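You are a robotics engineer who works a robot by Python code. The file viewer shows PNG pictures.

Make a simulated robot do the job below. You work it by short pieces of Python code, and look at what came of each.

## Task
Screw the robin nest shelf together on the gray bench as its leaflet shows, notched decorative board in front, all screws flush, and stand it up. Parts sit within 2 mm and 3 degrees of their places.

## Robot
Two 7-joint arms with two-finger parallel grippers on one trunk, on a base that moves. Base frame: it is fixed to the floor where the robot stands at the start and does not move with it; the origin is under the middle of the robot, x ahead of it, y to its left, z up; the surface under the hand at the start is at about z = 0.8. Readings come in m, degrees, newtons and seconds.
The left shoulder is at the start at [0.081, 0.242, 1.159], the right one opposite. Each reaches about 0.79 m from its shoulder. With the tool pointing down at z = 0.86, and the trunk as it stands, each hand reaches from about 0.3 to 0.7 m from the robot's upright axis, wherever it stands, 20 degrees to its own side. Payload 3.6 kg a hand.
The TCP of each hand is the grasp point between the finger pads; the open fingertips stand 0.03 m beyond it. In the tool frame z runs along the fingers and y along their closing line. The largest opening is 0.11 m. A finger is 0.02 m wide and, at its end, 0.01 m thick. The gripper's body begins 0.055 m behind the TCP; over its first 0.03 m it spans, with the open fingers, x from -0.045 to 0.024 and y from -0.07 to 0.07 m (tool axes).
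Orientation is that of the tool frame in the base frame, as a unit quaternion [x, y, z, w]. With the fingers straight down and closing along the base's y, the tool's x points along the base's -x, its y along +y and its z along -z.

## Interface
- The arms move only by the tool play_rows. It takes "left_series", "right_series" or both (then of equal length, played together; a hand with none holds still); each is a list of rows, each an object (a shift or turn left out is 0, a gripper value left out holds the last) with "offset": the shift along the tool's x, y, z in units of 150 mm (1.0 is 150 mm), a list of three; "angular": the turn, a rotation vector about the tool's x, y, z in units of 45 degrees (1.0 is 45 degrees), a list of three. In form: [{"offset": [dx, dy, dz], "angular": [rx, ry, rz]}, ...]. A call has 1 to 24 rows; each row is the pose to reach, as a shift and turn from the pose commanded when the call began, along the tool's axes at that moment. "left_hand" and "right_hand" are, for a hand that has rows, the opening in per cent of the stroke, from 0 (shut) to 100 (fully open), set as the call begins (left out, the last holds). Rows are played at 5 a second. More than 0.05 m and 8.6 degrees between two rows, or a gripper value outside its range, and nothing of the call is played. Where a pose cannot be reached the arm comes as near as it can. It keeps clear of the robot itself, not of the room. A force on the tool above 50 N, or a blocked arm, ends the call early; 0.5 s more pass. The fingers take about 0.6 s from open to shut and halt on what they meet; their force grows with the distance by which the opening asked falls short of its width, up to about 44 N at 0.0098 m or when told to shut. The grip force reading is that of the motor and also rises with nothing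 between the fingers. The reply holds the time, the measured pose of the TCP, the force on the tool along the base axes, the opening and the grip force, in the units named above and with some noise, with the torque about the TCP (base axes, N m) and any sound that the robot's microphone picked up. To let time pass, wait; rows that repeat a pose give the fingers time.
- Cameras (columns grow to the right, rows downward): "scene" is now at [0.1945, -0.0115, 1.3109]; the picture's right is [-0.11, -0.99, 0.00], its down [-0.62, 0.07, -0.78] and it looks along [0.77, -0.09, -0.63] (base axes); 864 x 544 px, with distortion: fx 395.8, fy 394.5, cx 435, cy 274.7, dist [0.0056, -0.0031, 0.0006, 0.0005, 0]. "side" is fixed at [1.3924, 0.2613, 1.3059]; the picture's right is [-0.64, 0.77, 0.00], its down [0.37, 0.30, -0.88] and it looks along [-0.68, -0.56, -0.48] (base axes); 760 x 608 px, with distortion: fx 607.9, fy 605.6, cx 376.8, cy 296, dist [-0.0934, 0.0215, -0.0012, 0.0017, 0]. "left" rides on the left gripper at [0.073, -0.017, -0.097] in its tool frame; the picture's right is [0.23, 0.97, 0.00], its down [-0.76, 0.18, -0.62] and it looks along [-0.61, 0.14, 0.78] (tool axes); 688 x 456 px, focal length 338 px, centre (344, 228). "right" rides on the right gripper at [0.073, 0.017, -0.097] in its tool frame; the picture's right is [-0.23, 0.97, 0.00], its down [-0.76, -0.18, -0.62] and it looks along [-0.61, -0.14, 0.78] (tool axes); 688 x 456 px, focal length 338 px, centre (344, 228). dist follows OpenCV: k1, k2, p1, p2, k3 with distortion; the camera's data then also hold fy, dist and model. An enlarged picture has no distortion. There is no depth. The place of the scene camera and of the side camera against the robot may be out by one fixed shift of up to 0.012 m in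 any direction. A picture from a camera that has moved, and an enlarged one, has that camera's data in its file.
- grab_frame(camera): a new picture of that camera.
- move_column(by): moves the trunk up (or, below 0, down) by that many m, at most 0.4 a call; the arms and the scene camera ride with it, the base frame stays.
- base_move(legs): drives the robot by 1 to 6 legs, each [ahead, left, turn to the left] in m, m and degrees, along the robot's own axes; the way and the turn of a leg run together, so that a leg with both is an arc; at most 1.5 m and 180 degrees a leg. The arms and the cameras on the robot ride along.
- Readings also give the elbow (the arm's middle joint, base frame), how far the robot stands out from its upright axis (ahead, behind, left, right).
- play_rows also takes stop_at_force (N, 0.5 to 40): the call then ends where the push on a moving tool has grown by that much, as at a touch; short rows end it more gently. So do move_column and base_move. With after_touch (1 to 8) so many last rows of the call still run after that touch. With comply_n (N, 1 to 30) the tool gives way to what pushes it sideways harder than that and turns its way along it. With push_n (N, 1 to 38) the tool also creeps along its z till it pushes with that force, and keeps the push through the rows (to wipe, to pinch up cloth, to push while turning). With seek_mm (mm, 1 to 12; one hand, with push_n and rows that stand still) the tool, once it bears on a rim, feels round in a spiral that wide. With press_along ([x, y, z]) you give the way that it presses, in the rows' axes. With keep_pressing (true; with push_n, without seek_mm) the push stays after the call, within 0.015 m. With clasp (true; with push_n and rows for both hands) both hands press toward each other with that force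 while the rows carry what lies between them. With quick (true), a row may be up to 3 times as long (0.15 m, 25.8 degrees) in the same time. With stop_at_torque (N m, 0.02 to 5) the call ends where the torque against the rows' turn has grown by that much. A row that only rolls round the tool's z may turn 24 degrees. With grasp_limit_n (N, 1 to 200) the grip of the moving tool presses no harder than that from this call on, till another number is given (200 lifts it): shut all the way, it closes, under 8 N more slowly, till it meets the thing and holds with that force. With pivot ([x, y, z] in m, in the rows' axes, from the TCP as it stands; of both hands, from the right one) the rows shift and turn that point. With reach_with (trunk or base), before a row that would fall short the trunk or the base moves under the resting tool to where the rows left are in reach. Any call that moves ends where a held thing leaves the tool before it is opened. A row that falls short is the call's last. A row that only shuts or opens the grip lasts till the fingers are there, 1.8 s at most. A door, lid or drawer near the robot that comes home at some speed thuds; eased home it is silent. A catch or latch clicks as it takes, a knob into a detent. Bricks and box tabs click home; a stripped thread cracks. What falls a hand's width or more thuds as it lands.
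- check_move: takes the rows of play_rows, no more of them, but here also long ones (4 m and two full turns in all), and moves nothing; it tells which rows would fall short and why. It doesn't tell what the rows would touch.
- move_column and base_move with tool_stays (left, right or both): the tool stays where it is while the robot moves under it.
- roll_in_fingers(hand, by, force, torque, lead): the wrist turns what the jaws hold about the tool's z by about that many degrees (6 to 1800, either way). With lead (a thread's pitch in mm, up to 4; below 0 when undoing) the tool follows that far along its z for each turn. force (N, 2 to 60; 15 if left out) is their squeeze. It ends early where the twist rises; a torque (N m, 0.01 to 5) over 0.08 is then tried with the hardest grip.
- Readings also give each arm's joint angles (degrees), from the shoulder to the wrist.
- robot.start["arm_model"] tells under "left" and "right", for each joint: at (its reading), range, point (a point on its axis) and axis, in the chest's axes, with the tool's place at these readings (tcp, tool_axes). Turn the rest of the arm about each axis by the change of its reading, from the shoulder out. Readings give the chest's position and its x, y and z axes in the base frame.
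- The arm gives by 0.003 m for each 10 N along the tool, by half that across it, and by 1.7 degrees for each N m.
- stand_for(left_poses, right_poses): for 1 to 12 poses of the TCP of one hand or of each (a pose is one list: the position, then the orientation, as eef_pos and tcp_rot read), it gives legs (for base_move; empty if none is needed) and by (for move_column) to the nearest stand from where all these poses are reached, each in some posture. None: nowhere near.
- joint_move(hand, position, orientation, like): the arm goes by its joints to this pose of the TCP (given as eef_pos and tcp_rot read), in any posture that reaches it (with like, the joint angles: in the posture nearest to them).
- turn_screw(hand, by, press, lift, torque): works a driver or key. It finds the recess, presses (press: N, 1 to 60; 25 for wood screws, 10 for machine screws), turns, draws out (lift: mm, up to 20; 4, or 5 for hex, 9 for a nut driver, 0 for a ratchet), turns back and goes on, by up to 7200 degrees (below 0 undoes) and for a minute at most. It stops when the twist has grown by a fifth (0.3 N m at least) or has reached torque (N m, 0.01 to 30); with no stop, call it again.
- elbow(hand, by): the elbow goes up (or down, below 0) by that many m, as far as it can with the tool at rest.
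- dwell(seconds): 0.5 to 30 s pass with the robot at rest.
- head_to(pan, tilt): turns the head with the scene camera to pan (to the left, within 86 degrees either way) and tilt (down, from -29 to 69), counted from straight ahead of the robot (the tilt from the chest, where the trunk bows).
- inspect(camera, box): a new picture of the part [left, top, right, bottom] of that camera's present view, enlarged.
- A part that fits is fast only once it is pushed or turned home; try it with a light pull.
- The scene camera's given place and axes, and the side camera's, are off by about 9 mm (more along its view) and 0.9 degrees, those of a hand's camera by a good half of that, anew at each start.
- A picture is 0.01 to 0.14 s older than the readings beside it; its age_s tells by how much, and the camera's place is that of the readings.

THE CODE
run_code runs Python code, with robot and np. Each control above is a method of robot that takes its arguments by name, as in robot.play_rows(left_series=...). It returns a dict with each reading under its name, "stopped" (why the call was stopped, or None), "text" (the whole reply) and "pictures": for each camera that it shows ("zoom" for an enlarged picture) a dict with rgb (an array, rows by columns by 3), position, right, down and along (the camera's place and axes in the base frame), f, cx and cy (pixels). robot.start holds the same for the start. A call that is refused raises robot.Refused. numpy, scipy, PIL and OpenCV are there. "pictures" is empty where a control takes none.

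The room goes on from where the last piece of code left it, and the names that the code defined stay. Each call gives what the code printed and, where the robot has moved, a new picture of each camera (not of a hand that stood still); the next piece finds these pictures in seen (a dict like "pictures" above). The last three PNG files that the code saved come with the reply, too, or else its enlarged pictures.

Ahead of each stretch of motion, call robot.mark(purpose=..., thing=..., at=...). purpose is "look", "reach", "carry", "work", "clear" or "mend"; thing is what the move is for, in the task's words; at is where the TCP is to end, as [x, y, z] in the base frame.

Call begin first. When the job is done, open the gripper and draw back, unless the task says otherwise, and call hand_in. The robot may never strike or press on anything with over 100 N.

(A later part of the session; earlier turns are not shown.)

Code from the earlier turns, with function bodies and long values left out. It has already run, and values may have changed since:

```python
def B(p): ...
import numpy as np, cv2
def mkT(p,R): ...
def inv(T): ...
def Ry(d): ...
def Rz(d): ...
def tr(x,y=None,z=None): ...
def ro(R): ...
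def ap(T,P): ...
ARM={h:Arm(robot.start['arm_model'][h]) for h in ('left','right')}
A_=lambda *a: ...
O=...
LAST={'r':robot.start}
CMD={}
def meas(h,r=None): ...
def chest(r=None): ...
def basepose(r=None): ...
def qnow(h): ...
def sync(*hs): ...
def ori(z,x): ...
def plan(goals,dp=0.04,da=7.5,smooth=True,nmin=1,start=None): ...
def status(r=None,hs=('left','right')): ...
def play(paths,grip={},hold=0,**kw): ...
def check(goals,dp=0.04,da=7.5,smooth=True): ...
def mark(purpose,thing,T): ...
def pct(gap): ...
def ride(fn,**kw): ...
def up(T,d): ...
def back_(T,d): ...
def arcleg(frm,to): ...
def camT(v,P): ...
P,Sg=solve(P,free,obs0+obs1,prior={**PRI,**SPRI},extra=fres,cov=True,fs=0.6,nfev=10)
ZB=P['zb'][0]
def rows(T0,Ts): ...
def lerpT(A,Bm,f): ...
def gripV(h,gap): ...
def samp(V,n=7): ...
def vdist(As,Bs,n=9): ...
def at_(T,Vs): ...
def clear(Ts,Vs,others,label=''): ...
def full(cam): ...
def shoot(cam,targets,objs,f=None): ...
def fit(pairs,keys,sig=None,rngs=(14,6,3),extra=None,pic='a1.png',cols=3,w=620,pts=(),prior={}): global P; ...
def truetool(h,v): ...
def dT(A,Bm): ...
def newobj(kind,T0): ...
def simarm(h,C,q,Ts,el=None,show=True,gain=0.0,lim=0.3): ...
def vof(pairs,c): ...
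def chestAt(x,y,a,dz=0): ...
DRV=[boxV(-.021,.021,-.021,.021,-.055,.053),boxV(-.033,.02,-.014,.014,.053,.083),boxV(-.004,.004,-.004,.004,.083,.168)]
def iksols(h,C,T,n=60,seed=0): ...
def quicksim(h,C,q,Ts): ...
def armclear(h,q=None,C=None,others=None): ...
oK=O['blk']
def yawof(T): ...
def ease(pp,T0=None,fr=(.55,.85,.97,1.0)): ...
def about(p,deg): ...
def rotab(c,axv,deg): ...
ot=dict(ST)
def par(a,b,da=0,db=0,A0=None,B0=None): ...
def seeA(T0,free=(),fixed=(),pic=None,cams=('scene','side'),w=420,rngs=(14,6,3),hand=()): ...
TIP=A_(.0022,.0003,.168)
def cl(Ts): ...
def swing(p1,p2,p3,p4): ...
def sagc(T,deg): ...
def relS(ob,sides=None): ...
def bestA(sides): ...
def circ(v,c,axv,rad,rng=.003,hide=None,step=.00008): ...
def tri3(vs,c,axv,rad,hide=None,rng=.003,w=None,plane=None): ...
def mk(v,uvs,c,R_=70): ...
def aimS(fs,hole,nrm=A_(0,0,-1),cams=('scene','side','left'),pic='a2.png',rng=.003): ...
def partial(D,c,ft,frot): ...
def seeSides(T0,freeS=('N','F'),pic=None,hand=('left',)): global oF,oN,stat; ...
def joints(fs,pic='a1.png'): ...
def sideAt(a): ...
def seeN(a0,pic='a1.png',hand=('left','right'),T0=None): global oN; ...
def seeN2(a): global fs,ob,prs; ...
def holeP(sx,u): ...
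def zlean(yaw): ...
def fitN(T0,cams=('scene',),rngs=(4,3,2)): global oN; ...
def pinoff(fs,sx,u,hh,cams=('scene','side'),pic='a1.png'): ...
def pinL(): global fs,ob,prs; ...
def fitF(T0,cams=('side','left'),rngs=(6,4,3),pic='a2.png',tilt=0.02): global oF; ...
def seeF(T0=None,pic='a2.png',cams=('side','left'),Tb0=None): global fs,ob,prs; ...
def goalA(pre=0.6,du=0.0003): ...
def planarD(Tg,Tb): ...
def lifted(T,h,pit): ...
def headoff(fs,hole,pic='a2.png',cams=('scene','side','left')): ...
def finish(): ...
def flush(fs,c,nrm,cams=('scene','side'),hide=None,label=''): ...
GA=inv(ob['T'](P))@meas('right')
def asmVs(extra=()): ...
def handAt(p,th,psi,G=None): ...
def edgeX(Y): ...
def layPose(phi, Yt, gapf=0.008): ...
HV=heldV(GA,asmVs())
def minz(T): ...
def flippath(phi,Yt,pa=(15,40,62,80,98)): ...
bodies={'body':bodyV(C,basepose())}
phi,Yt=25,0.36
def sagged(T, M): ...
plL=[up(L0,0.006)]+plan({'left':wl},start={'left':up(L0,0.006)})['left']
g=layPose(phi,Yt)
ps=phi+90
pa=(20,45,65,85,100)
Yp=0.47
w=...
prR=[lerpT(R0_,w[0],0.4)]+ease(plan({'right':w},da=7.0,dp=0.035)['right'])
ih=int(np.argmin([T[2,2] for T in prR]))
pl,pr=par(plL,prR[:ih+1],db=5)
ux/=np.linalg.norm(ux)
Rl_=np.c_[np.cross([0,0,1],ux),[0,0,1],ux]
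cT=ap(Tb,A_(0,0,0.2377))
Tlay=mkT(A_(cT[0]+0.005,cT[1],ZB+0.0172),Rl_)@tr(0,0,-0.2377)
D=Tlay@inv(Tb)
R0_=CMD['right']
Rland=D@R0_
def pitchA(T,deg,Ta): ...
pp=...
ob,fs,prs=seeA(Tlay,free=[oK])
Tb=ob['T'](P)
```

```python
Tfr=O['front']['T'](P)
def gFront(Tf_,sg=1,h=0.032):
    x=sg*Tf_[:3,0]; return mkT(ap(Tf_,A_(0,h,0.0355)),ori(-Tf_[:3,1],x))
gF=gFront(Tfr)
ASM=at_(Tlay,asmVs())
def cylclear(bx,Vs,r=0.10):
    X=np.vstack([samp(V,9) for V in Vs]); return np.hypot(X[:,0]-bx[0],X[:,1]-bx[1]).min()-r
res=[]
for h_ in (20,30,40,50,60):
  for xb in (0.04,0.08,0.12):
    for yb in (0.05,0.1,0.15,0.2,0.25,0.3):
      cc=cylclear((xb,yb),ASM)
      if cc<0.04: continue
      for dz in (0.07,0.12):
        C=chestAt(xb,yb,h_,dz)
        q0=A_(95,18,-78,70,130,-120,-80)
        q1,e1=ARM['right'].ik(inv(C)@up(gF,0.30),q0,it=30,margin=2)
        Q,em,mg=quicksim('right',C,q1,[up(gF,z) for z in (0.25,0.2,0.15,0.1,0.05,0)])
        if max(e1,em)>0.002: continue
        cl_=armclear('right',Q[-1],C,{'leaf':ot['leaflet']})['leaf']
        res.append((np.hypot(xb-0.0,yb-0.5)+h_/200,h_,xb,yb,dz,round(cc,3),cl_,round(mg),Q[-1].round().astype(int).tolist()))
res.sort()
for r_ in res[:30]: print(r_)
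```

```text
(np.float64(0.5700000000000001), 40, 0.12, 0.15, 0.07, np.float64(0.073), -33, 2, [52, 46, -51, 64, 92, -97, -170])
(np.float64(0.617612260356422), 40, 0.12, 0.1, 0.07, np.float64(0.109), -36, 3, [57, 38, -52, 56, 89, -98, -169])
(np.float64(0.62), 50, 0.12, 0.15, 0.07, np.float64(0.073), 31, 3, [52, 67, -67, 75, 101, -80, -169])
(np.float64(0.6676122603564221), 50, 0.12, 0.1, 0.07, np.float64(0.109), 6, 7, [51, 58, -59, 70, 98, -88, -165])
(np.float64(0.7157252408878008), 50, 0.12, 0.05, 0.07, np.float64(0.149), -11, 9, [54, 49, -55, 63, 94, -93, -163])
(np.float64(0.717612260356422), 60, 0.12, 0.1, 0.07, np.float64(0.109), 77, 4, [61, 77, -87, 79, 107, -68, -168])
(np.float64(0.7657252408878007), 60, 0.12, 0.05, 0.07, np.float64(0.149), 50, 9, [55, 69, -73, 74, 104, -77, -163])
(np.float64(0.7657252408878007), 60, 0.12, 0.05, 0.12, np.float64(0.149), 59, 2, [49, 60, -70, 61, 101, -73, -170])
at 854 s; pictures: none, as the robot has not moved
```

```python
res=[]
for sg in (1,-1):
 gF=gFront(Tfr,sg)
 for h_ in (20,35,50,65):
  for xb in (0.06,0.09,0.12):
    for yb in (0.1,0.15,0.2,0.25,0.3,0.35):
      cc=cylclear((xb,yb),ASM)
      for dz in (0.0,0.07):
        C=chestAt(xb,yb,h_,dz)
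        best=None
        for q0 in (A_(95,30,-85,60,125,-110,-140 if sg>0 else 40),A_(115,40,-110,60,130,-90,-120 if sg>0 else 50)):
            q1,e1=ARM['right'].ik(inv(C)@gF,q0,it=30,margin=2)
            if e1>0.002: continue
            cl_=armclear('right',q1,C,{'leaf':ot['leaflet']})['leaf']
            if best is None or cl_>best[0]: best=(cl_,q1)
        if best and best[0]>15 and best[1][3]>25:
            res.append((round(np.hypot(xb-0.0,yb-0.5)+h_/200,2),sg,h_,xb,yb,dz,round(cc,3),best[0],best[1].round().astype(int).tolist()))
res.sort()
print('clear of overhang:'); 
for r_ in [r for r in res if r[6]>0.035][:14]: print(r_)
print('any:')
for r_ in res[:14]: print(r_)
```

```text
clear of overhang:
(np.float64(0.41), -1, 50, 0.06, 0.35, 0.07, np.float64(0.039), 41, [83, 78, -125, 55, 136, -59, -37])
(np.float64(0.44), -1, 35, 0.09, 0.25, 0.07, np.float64(0.053), 26, [81, 50, -108, 53, 120, -70, -13])
(np.float64(0.46), -1, 50, 0.06, 0.3, 0.07, np.float64(0.059), 42, [82, 75, -120, 57, 130, -61, -27])
(np.float64(0.49), -1, 35, 0.09, 0.2, 0.07, np.float64(0.074), 24, [81, 43, -108, 48, 121, -72, -9])
(np.float64(0.49), -1, 65, 0.06, 0.35, 0.07, np.float64(0.039), 57, [82, 96, -136, 57, 148, -51, -50])
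(np.float64(0.5), -1, 35, 0.12, 0.2, 0.0, np.float64(0.046), 29, [96, 57, -111, 78, 115, -78, 8])
(np.float64(0.5), -1, 35, 0.12, 0.2, 0.07, np.float64(0.046), 46, [83, 48, -111, 62, 116, -69, -1])
(np.float64(0.51), -1, 50, 0.06, 0.25, 0.07, np.float64(0.08), 42, [82, 70, -117, 58, 127, -63, -20])
(np.float64(0.52), -1, 50, 0.09, 0.25, 0.0, np.float64(0.053), 22, [102, 86, -119, 82, 115, -75, -3])
(np.float64(0.52), -1, 50, 0.09, 0.25, 0.07, np.float64(0.053), 60, [86, 75, -120, 70, 119, -60, -12])
(np.float64(0.53), -1, 65, 0.06, 0.3, 0.0, np.float64(0.059), 23, [84, 108, -111, 73, 125, -68, -26])
(np.float64(0.53), -1, 65, 0.06, 0.3, 0.07, np.float64(0.059), 61, [72, 94, -121, 63, 140, -51, -39])
(np.float64(0.54), -1, 35, 0.09, 0.15, 0.07, np.float64(0.097), 16, [80, 34, -106, 40, 122, -75, -8])
(np.float64(0.54), -1, 35, 0.12, 0.15, 0.0, np.float64(0.073), 26, [96, 50, -110, 73, 117, -79, 11])
any:
(np.float64(0.35), -1, 35, 0.09, 0.35, 0.07, np.float64(0.012), 26, [80, 61, -110, 55, 123, -67, -24])
(np.float64(0.37), -1, 35, 0.12, 0.35, 0.07, np.float64(-0.016), 42, [83, 66, -113, 67, 117, -64, -17])
(np.float64(0.39), -1, 35, 0.09, 0.3, 0.07, np.float64(0.033), 27, [81, 56, -109, 55, 121, -69, -18])
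(np.float64(0.41), -1, 35, 0.12, 0.3, 0.0, np.float64(0.005), 18, [97, 70, -112, 82, 114, -77, -2])
(np.float64(0.41), -1, 35, 0.12, 0.3, 0.07, np.float64(0.005), 45, [83, 61, -112, 68, 115, -66, -11])
(np.float64(0.41), -1, 50, 0.06, 0.35, 0.07, np.float64(0.039), 41, [83, 78, -125, 55, 136, -59, -37])
(np.float64(0.42), -1, 50, 0.09, 0.35, 0.0, np.float64(0.012), 18, [73, 96, -94, 79, 119, -71, -19])
(np.float64(0.42), -1, 50, 0.09, 0.35, 0.07, np.float64(0.012), 55, [90, 84, -129, 67, 126, -56, -29])
(np.float64(0.44), -1, 35, 0.09, 0.25, 0.07, np.float64(0.053), 26, [81, 50, -108, 53, 120, -70, -13])
(np.float64(0.44), -1, 50, 0.12, 0.35, 0.0, np.float64(-0.016), 31, [74, 100, -96, 88, 115, -69, -15])
(np.float64(0.44), -1, 50, 0.12, 0.35, 0.07, np.float64(-0.016), 64, [96, 89, -132, 77, 117, -56, -21])
(np.float64(0.45), -1, 35, 0.12, 0.25, 0.0, np.float64(0.026), 24, [97, 64, -112, 81, 115, -77, 4])
(np.float64(0.45), -1, 35, 0.12, 0.25, 0.07, np.float64(0.026), 46, [83, 55, -111, 66, 115, -67, -5])
(np.float64(0.46), -1, 50, 0.06, 0.3, 0.07, np.float64(0.059), 42, [82, 75, -120, 57, 130, -61, -27])
at 854 s; pictures: none, as the robot has not moved
```

```python
SP=(0.07,0.27,48,0.07); SS=(0.03,0.52,0,0.07)
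Cp=chestAt(*SP); Cs=chestAt(*SS)
gF=gFront(Tfr,-1)
qP=ARM['right'].ik(inv(Cp)@gF,A_(83,72,-119,60,126,-62,-20),it=30,margin=2)[0]; print(qP.round())
Tdrop=Tlay@tr(0,0.0952,0.055)
gD=gFront(Tdrop,-1)
# carry pose in robot frame
for nm,C_ in (('screwstand',Cs),):
    for q in iksols('right',C_,gD,80): print(nm,q.round().astype(int),ap(C_,ARM['right'].fk(q)[1])[3].round(2))
gH=lambda Tf_,sg,u=0.056: mkT(ap(Tf_,A_(0,0.0086,u)),ori(-Tf_[:3,2],sg*Tf_[:3,0]))
for sg in (1,-1):
    for q in iksols('right',Cs,gH(Tdrop,sg),80): print('horiz',sg,q.round().astype(int),ap(Cs,ARM['right'].fk(q)[1])[3].round(2))
```

```text
[  84.   71. -119.   61.  125.  -62.  -20.]
screwstand [  96   30 -108  121 -126   88  -48] [0.38 0.15 1.22]
screwstand [  66   31  -76  121 -158  125  -74] [0.34 0.14 1.09]
screwstand [ 125   10 -141  121  -95   45  -32] [0.38 0.24 1.36]
screwstand [  66   31  -76  121  110 -125 -166] [0.34 0.14 1.09]
screwstand [  49   24  -57  121  123 -158 -151] [0.3  0.18 1.02]
horiz 1 [-29  11 -19 124 -51   5 -44] [-0.07  0.23  0.96]
horiz 1 [  64   36 -136  124  -27 -113   63] [0.3  0.11 1.07]
horiz 1 [ -24   20  -27  124   73   10 -166] [-0.04  0.18  0.96]
horiz 1 [  3  44 -63 124 -69 -52  25] [0.09 0.08 0.99]
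horiz 1 [ 24  48 -88 124 -58 -71  34] [0.16 0.07 1.01]
horiz 1 [-28  13 -21 124  -7   3 -86] [-0.06  0.22  0.96]
horiz 1 [ -27   14  -21  124   16    3 -108] [-0.06  0.21  0.96]
horiz 1 [-28  12 -20 124 158  -3 112] [-0.06  0.22  0.96]
horiz 1 [-19  28 -34 124 -89 -21  16] [-0.01  0.15  0.96]
horiz 1 [ -27   14  -22  124 -158   -3   68] [-0.06  0.21  0.96]
horiz 1 [-30   6 -16 124 -76  10 -24] [-0.07  0.25  0.96]
horiz 1 [ -27   15  -22  124   41    4 -133] [-0.05  0.21  0.96]
horiz 1 [  49   44 -117  124  -43  -94   48] [0.24 0.08 1.04]
horiz -1 [  67   33 -139  124  -23 -118 -113] [0.31 0.12 1.08]
horiz -1 [-28  11 -20 124 -41   4 126] [-0.06  0.23  0.96]
horiz -1 [  68   32 -141  124   77  121  -13] [0.32 0.13 1.08]
horiz -1 [  18   48  -81  124  -61  -66 -148] [0.14 0.07 1.  ]
horiz -1 [-27  14 -22 124  27   3  60] [-0.06  0.21  0.96]
horiz -1 [  36   47 -102  124  -51  -81 -140] [0.2  0.07 1.02]
horiz -1 [ -27   14  -22  124 -158   -3 -112] [-0.06  0.21  0.96]
horiz -1 [  -9   38  -48  124  -78  -38 -160] [0.04 0.1  0.97]
horiz -1 [  38   47 -104  124   82   83   -6] [0.21 0.07 1.03]
horiz -1 [ 21  48 -83 124  83  68  -4] [0.15 0.07 1.01]
horiz -1 [-28  13 -21 124 -12   3  98] [-0.06  0.22  0.96]
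horiz -1 [-33  -9  -7 124  98 -28  -6] [-0.08  0.33  0.97]
horiz -1 [  54   42 -123  124  -39  -99 -128] [0.26 0.09 1.05]
horiz -1 [ -1  42 -58 124  83  47  -1] [0.07 0.09 0.98]
horiz -1 [-24  21 -27 124  73  11  13] [-0.04  0.18  0.96]
horiz -1 [-31   4 -15 124 -82  13 159] [-0.08  0.27  0.96]
horiz -1 [ -27   15  -23  124 -134   -4 -135] [-0.05  0.21  0.96]
horiz -1 [-28  12 -20 124 156  -3 -66] [-0.06  0.22  0.96]
horiz -1 [ -25   20  -27  124 -103  -10 -160] [-0.04  0.18  0.96]
at 854 s; pictures: none, as the robot has not moved
```

```python
def gFrontT(Tf_,sg,tilt,h=0.002):
    R=ori(-Tf_[:3,1],sg*Tf_[:3,0])@Ry(tilt)
    tipc=ap(Tf_,A_(0,h+0.01*abs(np.sin(np.radians(tilt))),0.0355))
    return mkT(tipc-0.03*R[:,2],R)
res=[]
for tilt in (-25,-12,0,12,25):
 gF=gFrontT(Tfr,1,tilt)
 for h_ in (25,40,55):
  for xb in (0.07,0.11):
    for yb in (0.05,0.15,0.25):
      cc=cylclear((xb,yb),ASM)
      if cc<0.035: continue
      for dz in (0.07,):
        C=chestAt(xb,yb,h_,dz)
        for q0 in (A_(55,60,-60,60,100,-85,-150),A_(75,55,-90,60,115,-80,-160)):
            q1,e1=ARM['right'].ik(inv(C)@gF,q0,it=30,margin=2)
            if e1>0.002 or q1[3]<25: continue
            cl_=armclear('right',q1,C,{'leaf':ot['leaflet']})['leaf']
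            hc=vdist(at_(gF,gripV('right',0.09)),ot['wall']+ot['dblk'],5)
            if cl_>10: res.append((round(min(cl_,50)+min(q1[6]+172,30)*2),tilt,h_,xb,yb,round(cc,3),cl_,round(hc,3),gF[:3,2].round(2).tolist(),q1.round().astype(int).tolist()))
res.sort(reverse=True)
for r_ in res[:20]: print(r_)
```

```text
(59, 0, 55, 0.11, 0.05, np.float64(0.155), 52, np.float64(0.074), [0.0, -0.0, -1.0], [71, 60, -91, 66, 109, -75, -168])
(58, -25, 55, 0.11, 0.15, np.float64(0.081), 45, np.float64(0.037), [-0.15, -0.39, -0.91], [72, 56, -97, 51, 120, -101, -166])
(57, -12, 55, 0.11, 0.15, np.float64(0.081), 62, np.float64(0.057), [-0.07, -0.19, -0.98], [70, 67, -94, 67, 113, -85, -169])
(54, -12, 55, 0.11, 0.05, np.float64(0.155), 42, np.float64(0.057), [-0.07, -0.19, -0.98], [74, 50, -94, 51, 116, -91, -166])
(39, -12, 55, 0.11, 0.15, np.float64(0.081), 26, np.float64(0.057), [-0.07, -0.19, -0.98], [51, 65, -63, 67, 105, -96, -165])
(32, -25, 55, 0.11, 0.15, np.float64(0.081), 11, np.float64(0.037), [-0.15, -0.39, -0.91], [58, 55, -67, 51, 108, -113, -161])
(26, 0, 55, 0.11, 0.05, np.float64(0.155), 11, np.float64(0.074), [0.0, -0.0, -1.0], [53, 58, -61, 66, 99, -87, -165])
(25, 12, 55, 0.11, 0.05, np.float64(0.155), 20, np.float64(0.083), [0.07, 0.19, -0.98], [45, 66, -58, 76, 96, -68, -169])
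at 854 s; pictures: none, as the robot has not moved
```

```python
def gFrontY(Tf_,dy):
    g=gFrontT(Tf_,1,0); return about(g[:3,3],dy)@g
gF=gFrontY(Tfr,-12)
for SP in [(0.10,0.14,55,0.07),(0.10,0.18,55,0.07),(0.09,0.2,58,0.07),(0.10,0.14,48,0.07),(0.10,0.1,50,0.07),(0.08,0.2,65,0.07)]:
    C=chestAt(*SP); out=[]
    for q0 in (A_(55,60,-60,60,100,-85,-150),A_(65,60,-75,60,105,-80,-155),A_(75,55,-95,60,115,-80,-160)):
        q1,e1=ARM['right'].ik(inv(C)@gF,q0,it=30,margin=2)
        out.append((round(e1,3),q1.round().astype(int).tolist(),armclear('right',q1,C,{'leaf':ot['leaflet']})['leaf']))
    print(SP,round(cylclear(SP,ASM),3),'sh',ap(C,ARM['right'].fk(q1)[1])[1].round(2)); [print('    ',o) for o in out]
```

```text
(0.1, 0.14, 55, 0.07) 0.095 sh [0.33 0.05 1.23]
     (np.float64(0.0), [45, 71, -60, 72, 103, -79, -161], 29)
     (np.float64(0.0), [56, 72, -76, 72, 107, -74, -162], 45)
     (np.float64(0.0), [70, 73, -96, 72, 111, -68, -164], 60)
(0.1, 0.18, 55, 0.07) 0.073 sh [0.33 0.09 1.23]
     (np.float64(0.0), [40, 76, -59, 75, 105, -74, -165], 39)
     (np.float64(0.0), [53, 77, -76, 75, 108, -70, -167], 51)
     (np.float64(0.0), [68, 78, -96, 75, 111, -65, -168], 62)
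(0.09, 0.2, 58, 0.07) 0.074 sh [0.33 0.12 1.23]
     (np.float64(0.007), [32, 82, -58, 74, 110, -67, -170], 50)
     (np.float64(0.01), [46, 83, -74, 74, 112, -65, -170], 56)
     (np.float64(0.014), [62, 83, -93, 74, 114, -62, -170], 62)
(0.1, 0.14, 48, 0.07) 0.095 sh [0.32 0.02 1.23]
     (np.float64(0.0), [53, 59, -61, 65, 100, -86, -161], 1)
     (np.float64(0.0), [62, 60, -76, 65, 104, -80, -162], 22)
     (np.float64(0.0), [73, 61, -95, 65, 110, -73, -164], 43)
(0.1, 0.1, 50, 0.07) 0.122 sh [ 0.32 -0.01  1.23]
     (np.float64(0.0), [55, 56, -61, 63, 99, -87, -158], 1)
     (np.float64(0.0), [63, 58, -76, 63, 104, -81, -159], 23)
     (np.float64(0.0), [73, 58, -95, 63, 111, -74, -161], 45)
(0.08, 0.2, 65, 0.07) 0.083 sh [0.32 0.15 1.23]
     (np.float64(0.043), [28, 91, -68, 73, 122, -54, -170], 73)
     (np.float64(0.042), [45, 91, -84, 73, 122, -54, -170], 73)
     (np.float64(0.041), [64, 91, -103, 73, 121, -55, -170], 72)
at 854 s; pictures: none, as the robot has not moved
```

```python
SP=(0.10,0.15,56,0.07); Cp=chestAt(*SP); C=chest()
hovP=gF.copy(); hovP[:3,3]=(0.69,0.18,1.13)
hov0=C@inv(Cp)@hovP; print(hov0[:3,3],yawof(hov0))
sync('right'); R0_=CMD['right']
def hA(p,th,psi): return handAt(p,th,psi,G=np.diag([-1,1,-1,1.]))
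Rop=up(R0_,-0.0015)
ret=back_(Rop,0.092)
w=[back_(Rop,0.04),ret,hA((0.185,0.24,0.83),176,92),hA((0.235,0.15,0.885),160,58),hA((0.30,0.07,0.99),125,22),hov0]
pp=plan({'right':w},da=8,start={'right':Rop})['right']; print(len(pp))
q_,o_=simarm('right',C,qnow('right'),pp)
oth={'asm':ASM,'bench':ot['bench'],'leaflet':ot['leaflet'],'body':bodies['body']}
clear(pp[2:],gripV('right',0.04),oth)
print({k_:min(armclear('right',x[0],C,oth)[k_] for x in o_[::2]) for k_ in oth})
check({'right':w})
w2=[up(gF,0.20),up(gF,0.05),gF]
p2=plan({'right':w2},start={'right':hovP})['right']
q2,o2_=simarm('right',Cp,q_,p2)
print({k_:min(armclear('right',x[0],Cp,oth)[k_] for x in o2_[::2]) for k_ in oth})
```

```text
[0.3775 0.0472 1.1364] 4.030940624738516
22
R err 0.069 end [16, 110, -7, 112, 141, -102, -132] min [-5, 42, -126, 101, -54, -136, -132] max [29, 110, -7, 142, 141, -93, -91] elbow [ 0.1  -0.03  1.34] wrist [0.38 0.05 1.33]
clear  20 {'asm': '22@0', 'bench': '64@7', 'leaflet': '181@8', 'body': '12@4'}
{'asm': 130, 'bench': 170, 'leaflet': 263, 'body': 44}
check(23 rows): right hand would fall short: row 13, 14, 15, 16, 17, 18, 19, 20, 21, 22, 23 (row 13: joint 4 at its end (1 is at the shoulder); short by 0.013 m and 4.0 degrees; another posture of the arm reaches the last pose; with reach_with the robot looks for a place from which the rows are in reach)
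R err 0.073 end [-64, 113, 25, 74, 130, -48, -170] min [-64, 100, -6, 74, 122, -105, -170] max [13, 113, 25, 105, 138, -48, -136] elbow [0.64 0.02 1.25] wrist [0.81 0.17 1.07]
{'asm': 320, 'bench': 218, 'leaflet': 120, 'body': 342}
at 854 s; pictures: scene, side
```

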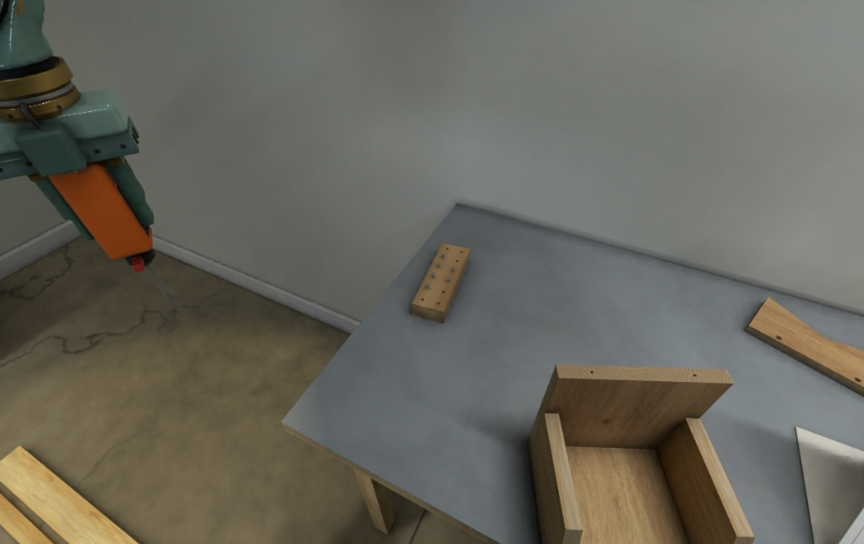

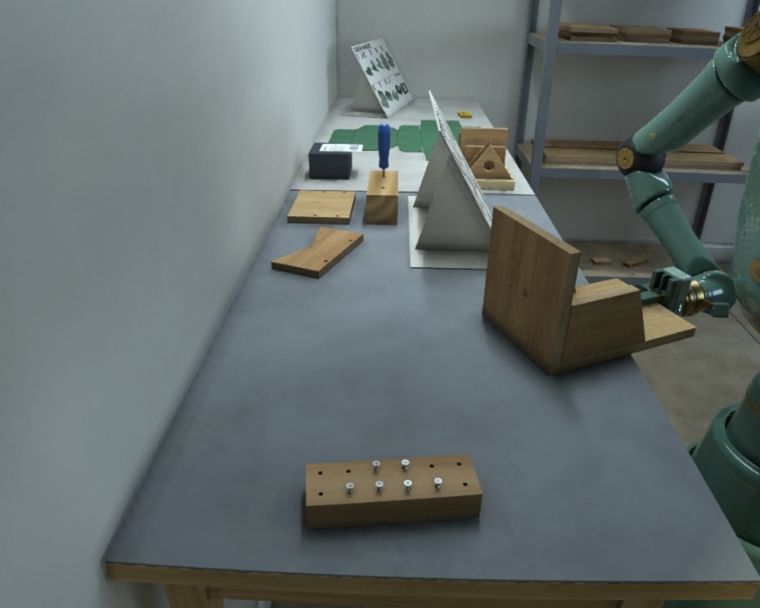

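```python
hovP=gF.copy(); hovP[:3,3]=(0.74,0.17,1.125)
hov0=C@inv(Cp)@hovP; print(hov0[:3,3],yawof(hov0))
w=[back_(Rop,0.04),ret,hA((0.20,0.225,0.825),177,92),hA((0.275,0.11,0.875),163,60),hA((0.37,0.015,0.97),132,27),hA((0.395,0.0,1.07),103,10),hov0]
pp=plan({'right':w},da=8,start={'right':Rop})['right']; print(len(pp))
q_,o_=simarm('right',C,qnow('right'),pp)
clear(pp[2:],gripV('right',0.04),oth)
print({k_:min(armclear('right',x[0],C,oth)[k_] for x in o_[::2]) for k_ in oth})
check({'right':w})
w2=[up(gF,0.20),up(gF,0.05),gF]
p2=plan({'right':w2},start={'right':hovP})['right']
q2,o2_=simarm('right',Cp,q_,p2)
print({k_:min(armclear('right',x[0],Cp,oth)[k_] for x in o2_[::2]) for k_ in oth})
```

```text
[0.3995 0.0012 1.1316] 4.030940624738516
22
R err 0.000 end [56, 87, -32, 101, 143, -137, -116] min [7, 42, -126, 101, -54, -137, -129] max [56, 93, -32, 137, 143, -103, -94] elbow [ 0.13 -0.05  1.23] wrist [0.4  0.   1.32]
clear  20 {'asm': '22@0', 'bench': '33@6', 'leaflet': '114@12', 'body': '18@0'}
{'asm': 130, 'bench': 170, 'leaflet': 224, 'body': 65}
check(23 rows): every row is in reach
R err 0.000 end [29, 70, -40, 74, 100, -83, -161] min [29, 70, -40, 74, 100, -128, -161] max [52, 87, -33, 96, 135, -83, -128] elbow [ 0.61 -0.04  1.12] wrist [0.8  0.16 1.02]
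{'asm': 318, 'bench': 211, 'leaflet': 39, 'body': 359}
at 854 s; pictures: scene, side
```

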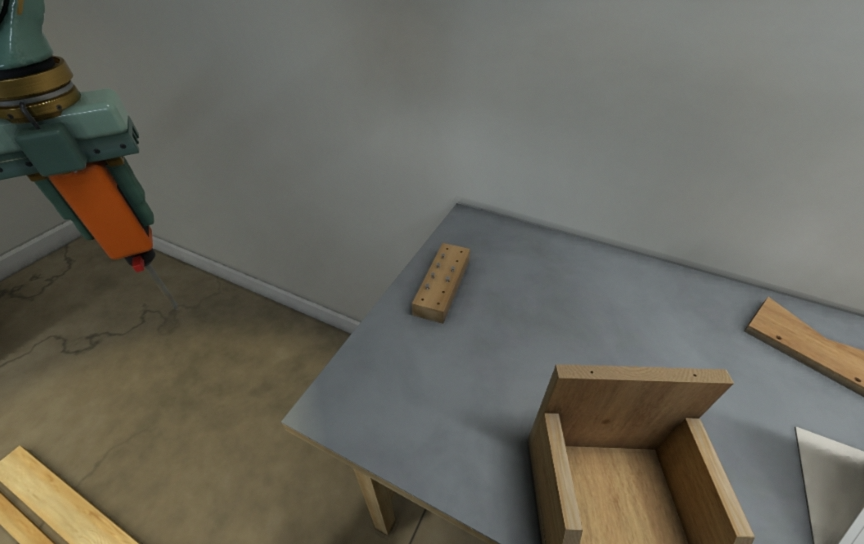

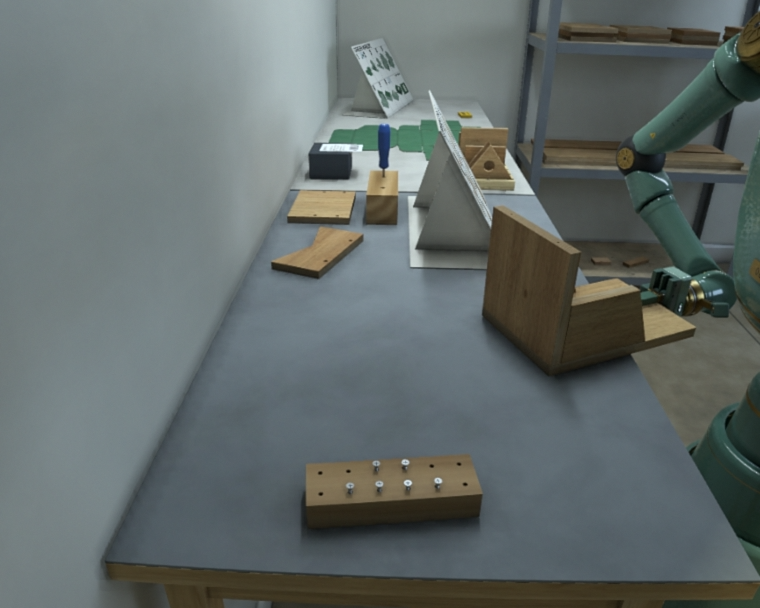

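```python
mark('clear','nest shelf',ret)
play({'right':[up(R0_,-0.001),Rop,Rop]},grip={'right':pct(0.10)}); status(hs=['right']); sync('right')
Rop=CMD['right']; ret=back_(Rop,0.092)
w=[back_(Rop,0.04),ret,hA((0.20,0.225,0.825),177,92),hA((0.272,0.11,0.88),163,60),hA((0.37,0.015,0.97),132,27),hA((0.395,0.0,1.07),103,10),hov0]
pp=plan({'right':w},da=8)['right']
mark('reach','notched decorative board',gF); play({'right':pp}); status()
ob,fs,prs=seeA(Tlay,free=[oK],pic='a1.png'); Tb=ob['T'](P); print(dT(Tb,Tlay))
```

```text
R p=[0.2582 0.3623 0.8053] z=[0.908 0.42  0.001] x=[-0.42   0.907 -0.025] F=[-0.5 -0.6  1.3] M=[ 0.02 -0.06  0.03] gap=0.1001 gf=0.1 q=[34, 39, -126, 101, -47, -113, -108] err=[-0.2  1.8 -3.7] mm 1.04 deg
 L p=[0.3099 1.0186 1.1308] z=[-0.001 -0.002 -1.   ] x=[ 0.57   0.822 -0.002] F=[ 0.3  0.1 -2.9] M=[-0.02  0.02  0.03] gap=0.0417 gf=43.4 q=[89, 94, -67, 111, 145, -133, -62] err=[1.5 0.2 2.8] mm 0.29 deg
 R p=[ 0.3999 -0.0004  1.1335] z=[ 0.007 -0.001 -1.   ] x=[0.997 0.072 0.007] F=[-1.7  0.2  0.5] M=[-0.    0.03  0.  ] gap=0.1001 gf=0.2 q=[61, 87, -37, 100, 144, -138, -116] err=[ 0.4 -1.6  1.9] mm 0.12 deg
sc:233/0.09 sc:488/0.45 sc:472/0.41 sc:250/0.31 sc:361/0.33 si:248/0.10 si:626/0.15 si:639/0.19 si:419/0.39 si:631/0.42
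  shot158_scene [-0.1 -0.8 -0.7 -1.3  0.1  0.9] +- [0.1 0.1 0.1 0.2 0.2 0.2]
  back_125 [ 0.19 -0.35 -0.15 -1.11  0.3   4.4 ] +- [0.02 0.06 0.04 0.12 0.12 0.12]
  blk0 [653.14 790.22 141.81] +- [0.02 0.04 0.39]
dp [-0.07  0.23 -0.26] mm, dr [-0.06  0.02  0.25] deg
at 861 s; pictures: scene, right, side, a1.png
```

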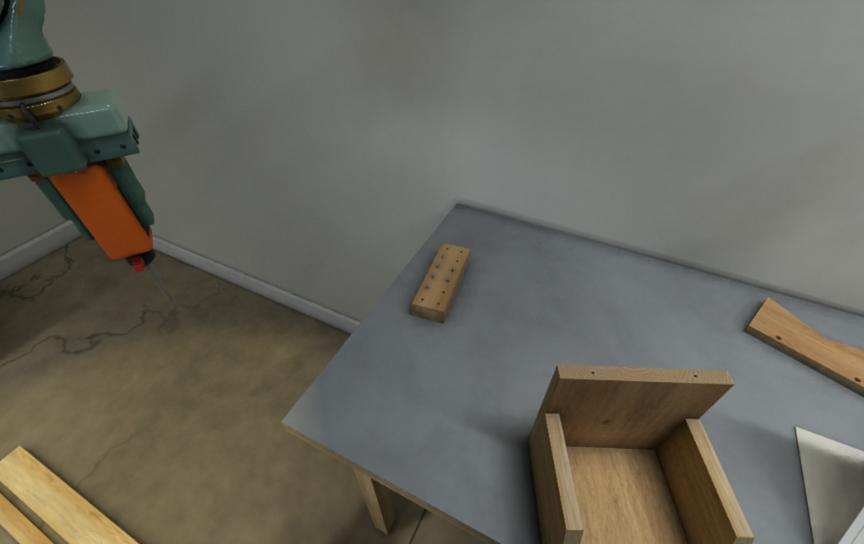

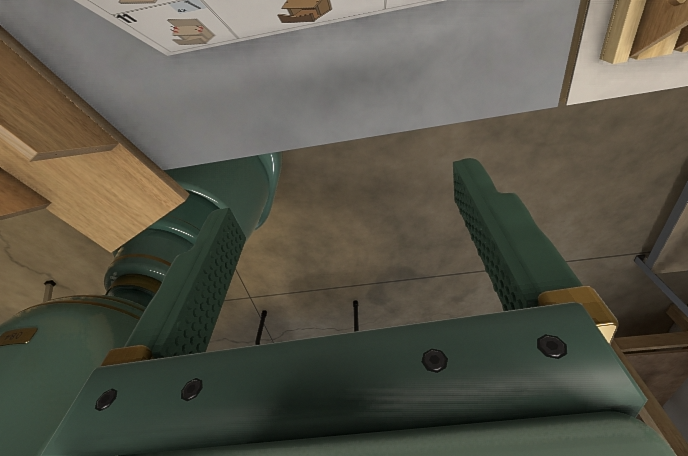

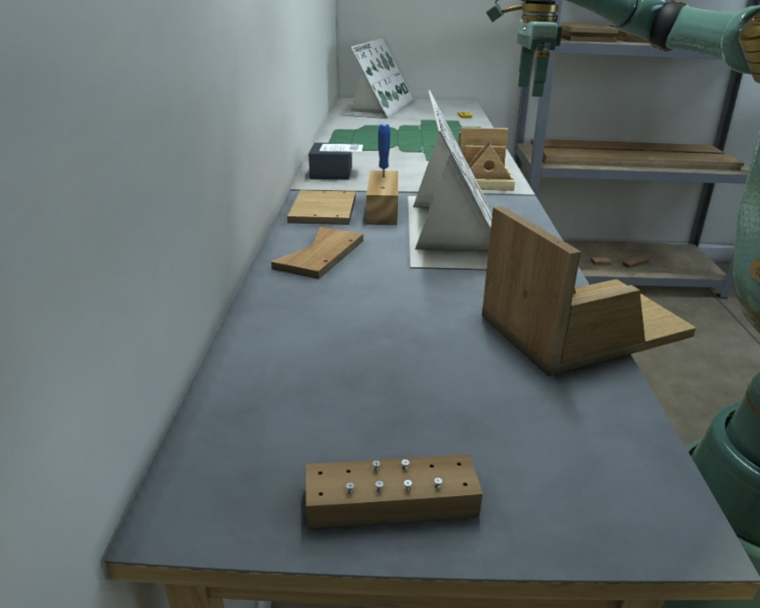

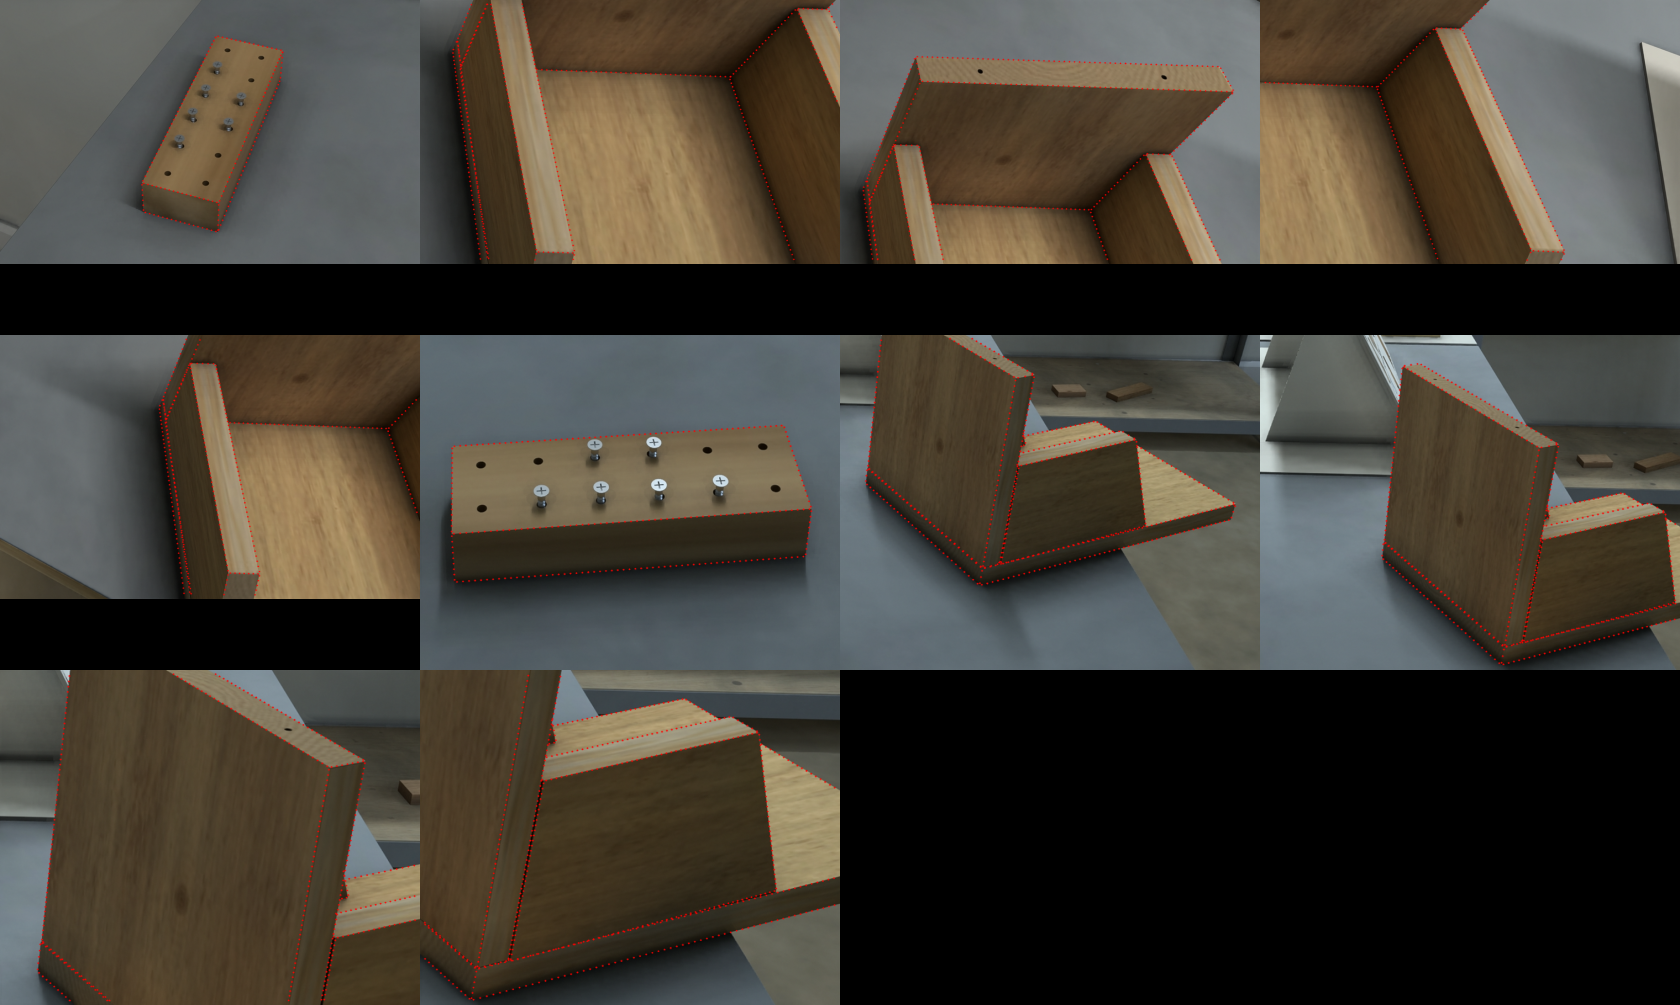

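```python
TLY=ob['T'](P).copy(); oA=ob
def floorpt(f,uv):
    Tc_=camT(f,P); d=Tc_[:3,:3]@A_((uv[0]-f['cx'])/f['f'],(uv[1]-f['cy'])/f['f'],1)
    return (Tc_[:3,3]-d*Tc_[2,3]/d[2]).round(2)
fr=full('right'); print([k_ for k_ in fr if k_!='rgb'])
try:
    print([floorpt(fr,uv) for uv in [(263,311),(355,301),(50,283),(640,258)]])
    fl=full('left'); print([floorpt(fl,uv) for uv in [(70,42),(93,208)]])
except Exception as e: print(e)
leg=arcleg(basepose(),SP); print(leg)
def sweep(b0,leg,pts,n=10):
    out=[]
    for f_ in np.linspace(0,1,n+1):
        a=leg[2]*f_; th=np.radians(a); k_=1 if abs(th)<1e-6 else np.sin(th/2)/(th/2)
        d=Rz(b0[2]+a/2)[:2,:2]@np.array(leg[:2])*f_*k_
        Tn=tr(b0[0]+d[0],b0[1]+d[1],0)@ro(Rz(b0[2]+a))@inv(tr(b0[0],b0[1],0)@ro(Rz(b0[2])))
        out.append((Tn,A_(b0[0]+d[0],b0[1]+d[1],b0[2]+a)))
    return out
for Tn,b in sweep(basepose(),leg,None,6):
    print(b.round(2),'Ltip',ap(Tn@meas('left'),TIP).round(2),'Lelb',ap(Tn,B(LAST['r']['left_elbow'])).round(2),'R',ap(Tn,meas('right')[:3,3]).round(2),'Relb',ap(Tn,B(LAST['r']['right_elbow'])).round(2),round(cylclear(b,ASM),3))
```

```text
['position', 'right', 'down', 'along', 'f', 'cx', 'cy', 'age_s', 'cam', 'stand', 'basexy', 'shot']
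[array([-0.97,  0.7 ,  0.  ]), array([-0.97,  0.17,  0.  ]), array([-0.57,  1.74,  0.  ]), array([-0.87, -1.26,  0.  ])]
[array([-0.55,  1.21,  0.  ]), array([-1.  ,  0.69,  0.  ])]
[-0.0899656079376781, -0.36459097317488814, 53.1]
[0.  0.5 2.9] Ltip [0.31 1.02 0.96] Lelb [0.03 1.06 1.25] R [ 0.4  -0.    1.13] Relb [ 0.13 -0.05  1.23] 0.087
[-0.    0.44 11.75] Ltip [0.22 1.   0.96] Lelb [-0.06  0.99  1.25] R [0.46 0.   1.13] Relb [ 0.2  -0.08  1.23] 0.081
[-0.    0.37 20.6 ] Ltip [0.13 0.96 0.96] Lelb [-0.14  0.92  1.25] R [0.53 0.02 1.13] Relb [ 0.28 -0.11  1.23] 0.087
[ 0.01  0.31 29.45] Ltip [0.05 0.92 0.96] Lelb [-0.21  0.83  1.25] R [0.59 0.04 1.13] Relb [ 0.37 -0.12  1.23] 0.1
[ 0.03  0.25 38.3 ] Ltip [-0.02  0.86  0.96] Lelb [-0.27  0.73  1.25] R [0.64 0.08 1.13] Relb [ 0.45 -0.12  1.23] 0.104
[ 0.06  0.2  47.15] Ltip [-0.08  0.79  0.96] Lelb [-0.31  0.62  1.25] R [0.69 0.12 1.13] Relb [ 0.53 -0.1   1.23] 0.1
[ 0.1   0.15 56.  ] Ltip [-0.13  0.71  0.96] Lelb [-0.33  0.51  1.25] R [0.74 0.17 1.13] Relb [ 0.61 -0.08  1.23] 0.089
at 861 s; pictures: none, as the robot has not moved
```

```python
print(LAST['r']['time_s'], basepose())
leg=arcleg(basepose(),SP)
mark('reach','notched decorative board',gF)
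r=ride(robot.base_move,legs=[leg]); status(); print(basepose(), B(r['right_elbow']))
oFr=newobj('front',O['front']['T'](P))
fs={c:full(c) for c in ('side','right')}; prs=[]
allo=[oFr,O['roof'],O['dblk']]
prs+=shoot('side',[oFr],allo,fs['side'])+shoot('right',[oFr],allo,fs['right'])
fit(prs,[oFr['key']],pic='a1.png',prior={oFr['key']:(np.zeros(6),A_(0.005,0.005,0.0003,0.002,0.002,0.05))})
print(oFr['T'](P))
```

```text
860.7 [0.0027 0.4989 2.9   ]
 L p=[-0.129   0.7071  1.1295] z=[-0.    -0.002 -1.   ] x=[-0.321  0.947 -0.002] F=[-0.1 -0.3 -4.6] M=[0.03 0.01 0.01] gap=0.0417 gf=44.0 q=[89, 94, -67, 111, 145, -133, -62] err=[0.7 1.3 2.8] mm 0.29 deg
 R p=[0.7433 0.1725 1.1326] z=[ 0.01   0.003 -1.   ] x=[0.536 0.844 0.008] F=[ 0.1 -0.2 -0.2] M=[ 0.   -0.01  0.03] gap=0.1001 gf=0.0 q=[61, 87, -37, 100, 144, -137, -116] err=[ 1.5 -0.6  1.9] mm 0.12 deg
[ 0.1043  0.1508 56.5   ] [ 0.6192 -0.0739  1.2307]
si:479/0.25 ri:195/0.13
  shot161_right [-0.  -1.8  0.4 -0.7  1.1  0.8] +- [0.8 0.7 0.5 1.7 1.5 1.1]
  front_126 [ 0.08 -0.57 -0.09 -0.67 -1.14 -0.65] +- [0.04 0.18 0.09 0.44 0.68 0.49]
[[ 0.3568 -0.0011  0.9342  0.7635]
 [ 0.9342  0.0007 -0.3568  0.1677]
 [-0.0002  1.      0.0013  0.7981]
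 [ 0.      0.      0.      1.    ]]
at 864 s; pictures: scene, right, left, side, a1.png
```

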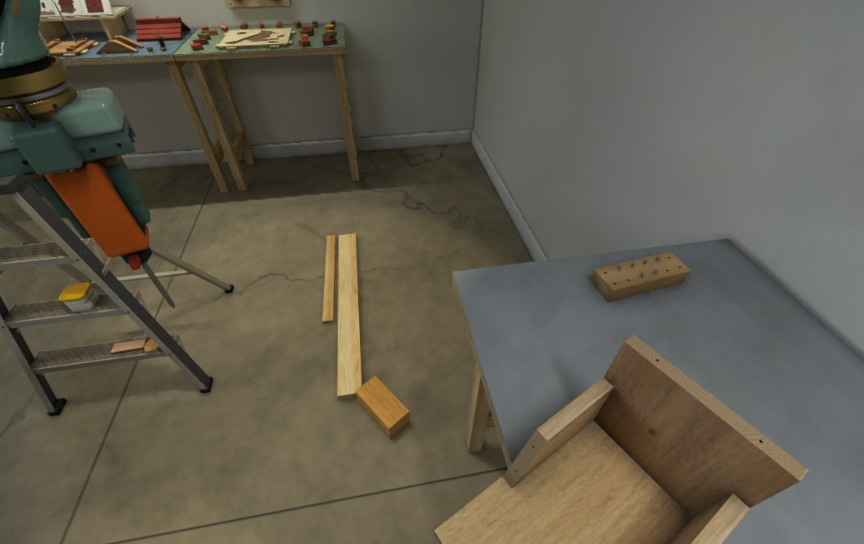

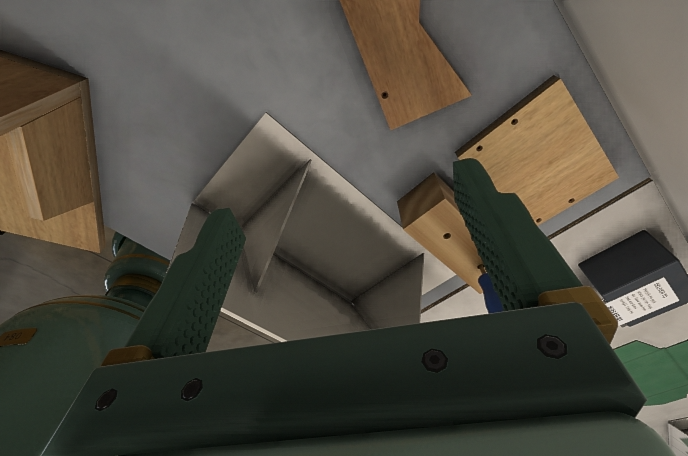

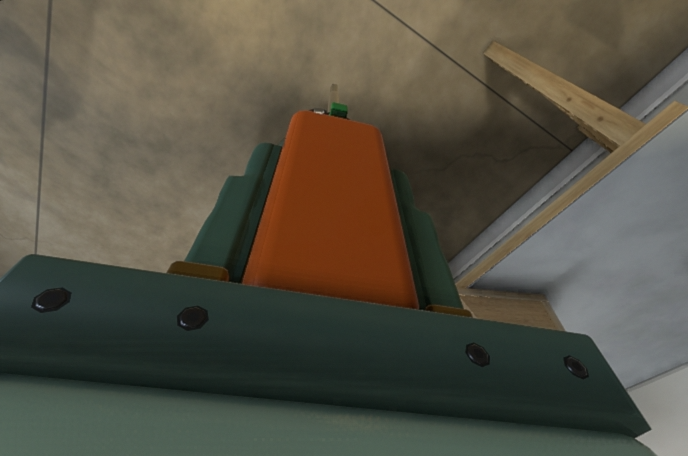

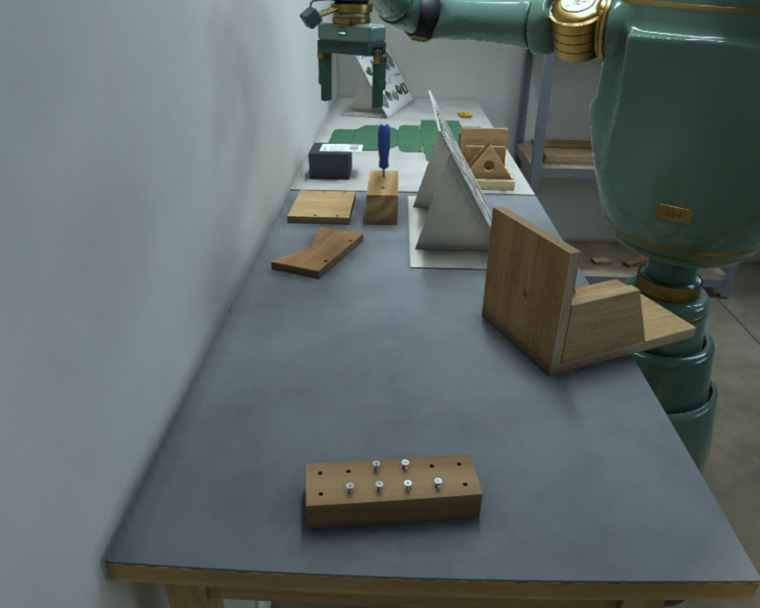

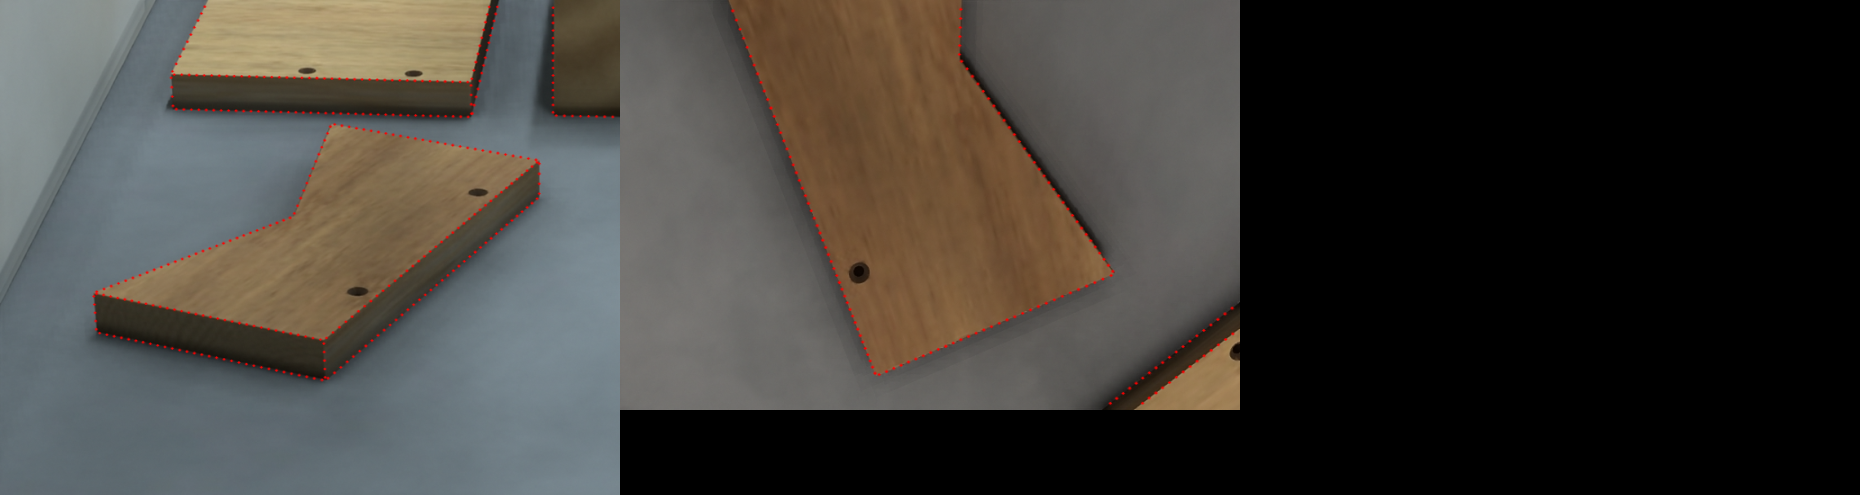

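```python
Tfr=oFr['T'](P); gF=gFrontY(Tfr,-10)
w=[up(gF,0.19),up(gF,0.045)]
pp=ease(plan({'right':w})['right'],fr=(0.6,0.9,1))
q2,o2_=simarm('right',chest(),qnow('right'),pp+[gF])
print({k_:min(armclear('right',x[0],chest(),oth)[k_] for x in o2_[::2]) for k_ in ('leaflet','bench')})
ck=robot.check_move(right_series=rows(CMD['right'],pp+[gF]))['text']; print(ck)
if 'every row' in ck:
    mark('reach','notched decorative board',gF); play({'right':pp}); status(hs=['right'])
    print('elbow',B(LAST['r']['right_elbow']),armclear('right',None,None,{'leaflet':ot['leaflet']}))
    fs={c:full(c) for c in ('side','right')}
    prs=shoot('side',[oFr],allo,fs['side'])+shoot('right',[oFr],allo,fs['right'])
    fit(prs,[oFr['key']],pic='a1.png',prior={oFr['key']:(P[oFr['key']].copy(),A_(0.001,0.001,0.0003,0.002,0.002,0.01))})
    Tt=truetool('right',vof(prs,'right')); print('true-meas',dT(Tt,meas('right'))); print('true-goal',dT(Tt,gF))
```

```text
R err 0.000 end [32, 72, -46, 73, 101, -80, -164] min [32, 72, -47, 73, 101, -127, -164] max [56, 88, -38, 96, 135, -80, -129] elbow [ 0.61 -0.04  1.14] wrist [0.8  0.16 1.02]
{'leaflet': 53, 'bench': 217}
every row is in reach
 R p=[0.7961 0.1549 0.8764] z=[-0.002  0.001 -1.   ] x=[0.513 0.859 0.   ] F=[-0.2  0.4  0. ] M=[0.01 0.03 0.01] gap=0.1001 gf=0.1 q=[36, 78, -48, 80, 106, -84, -160] err=[-0.5 -0.1  1.2] mm 0.20 deg
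elbow [ 0.619  -0.0517  1.1683] {'leaflet': 56}
si:406/0.29 ri:181/0.16
  shot162_right [-0.6 -2.4 -1.7 -3.4  3.9 -1.5] +- [0.4 0.3 0.4 1.3 1.3 1. ]
  front_126 [ 0.09 -0.46 -0.05 -0.5  -1.17 -0.57] +- [0.06 0.37 0.17 0.45 0.68 0.5 ]
true-meas dp [ 1.89  0.55 -0.04] mm, dr [-0.45  0.05  0.24] deg
true-goal dp [ 1.34  0.46 46.18] mm, dr [-0.34  0.2   0.31] deg
at 866 s; pictures: scene, right, side, a1.png
```

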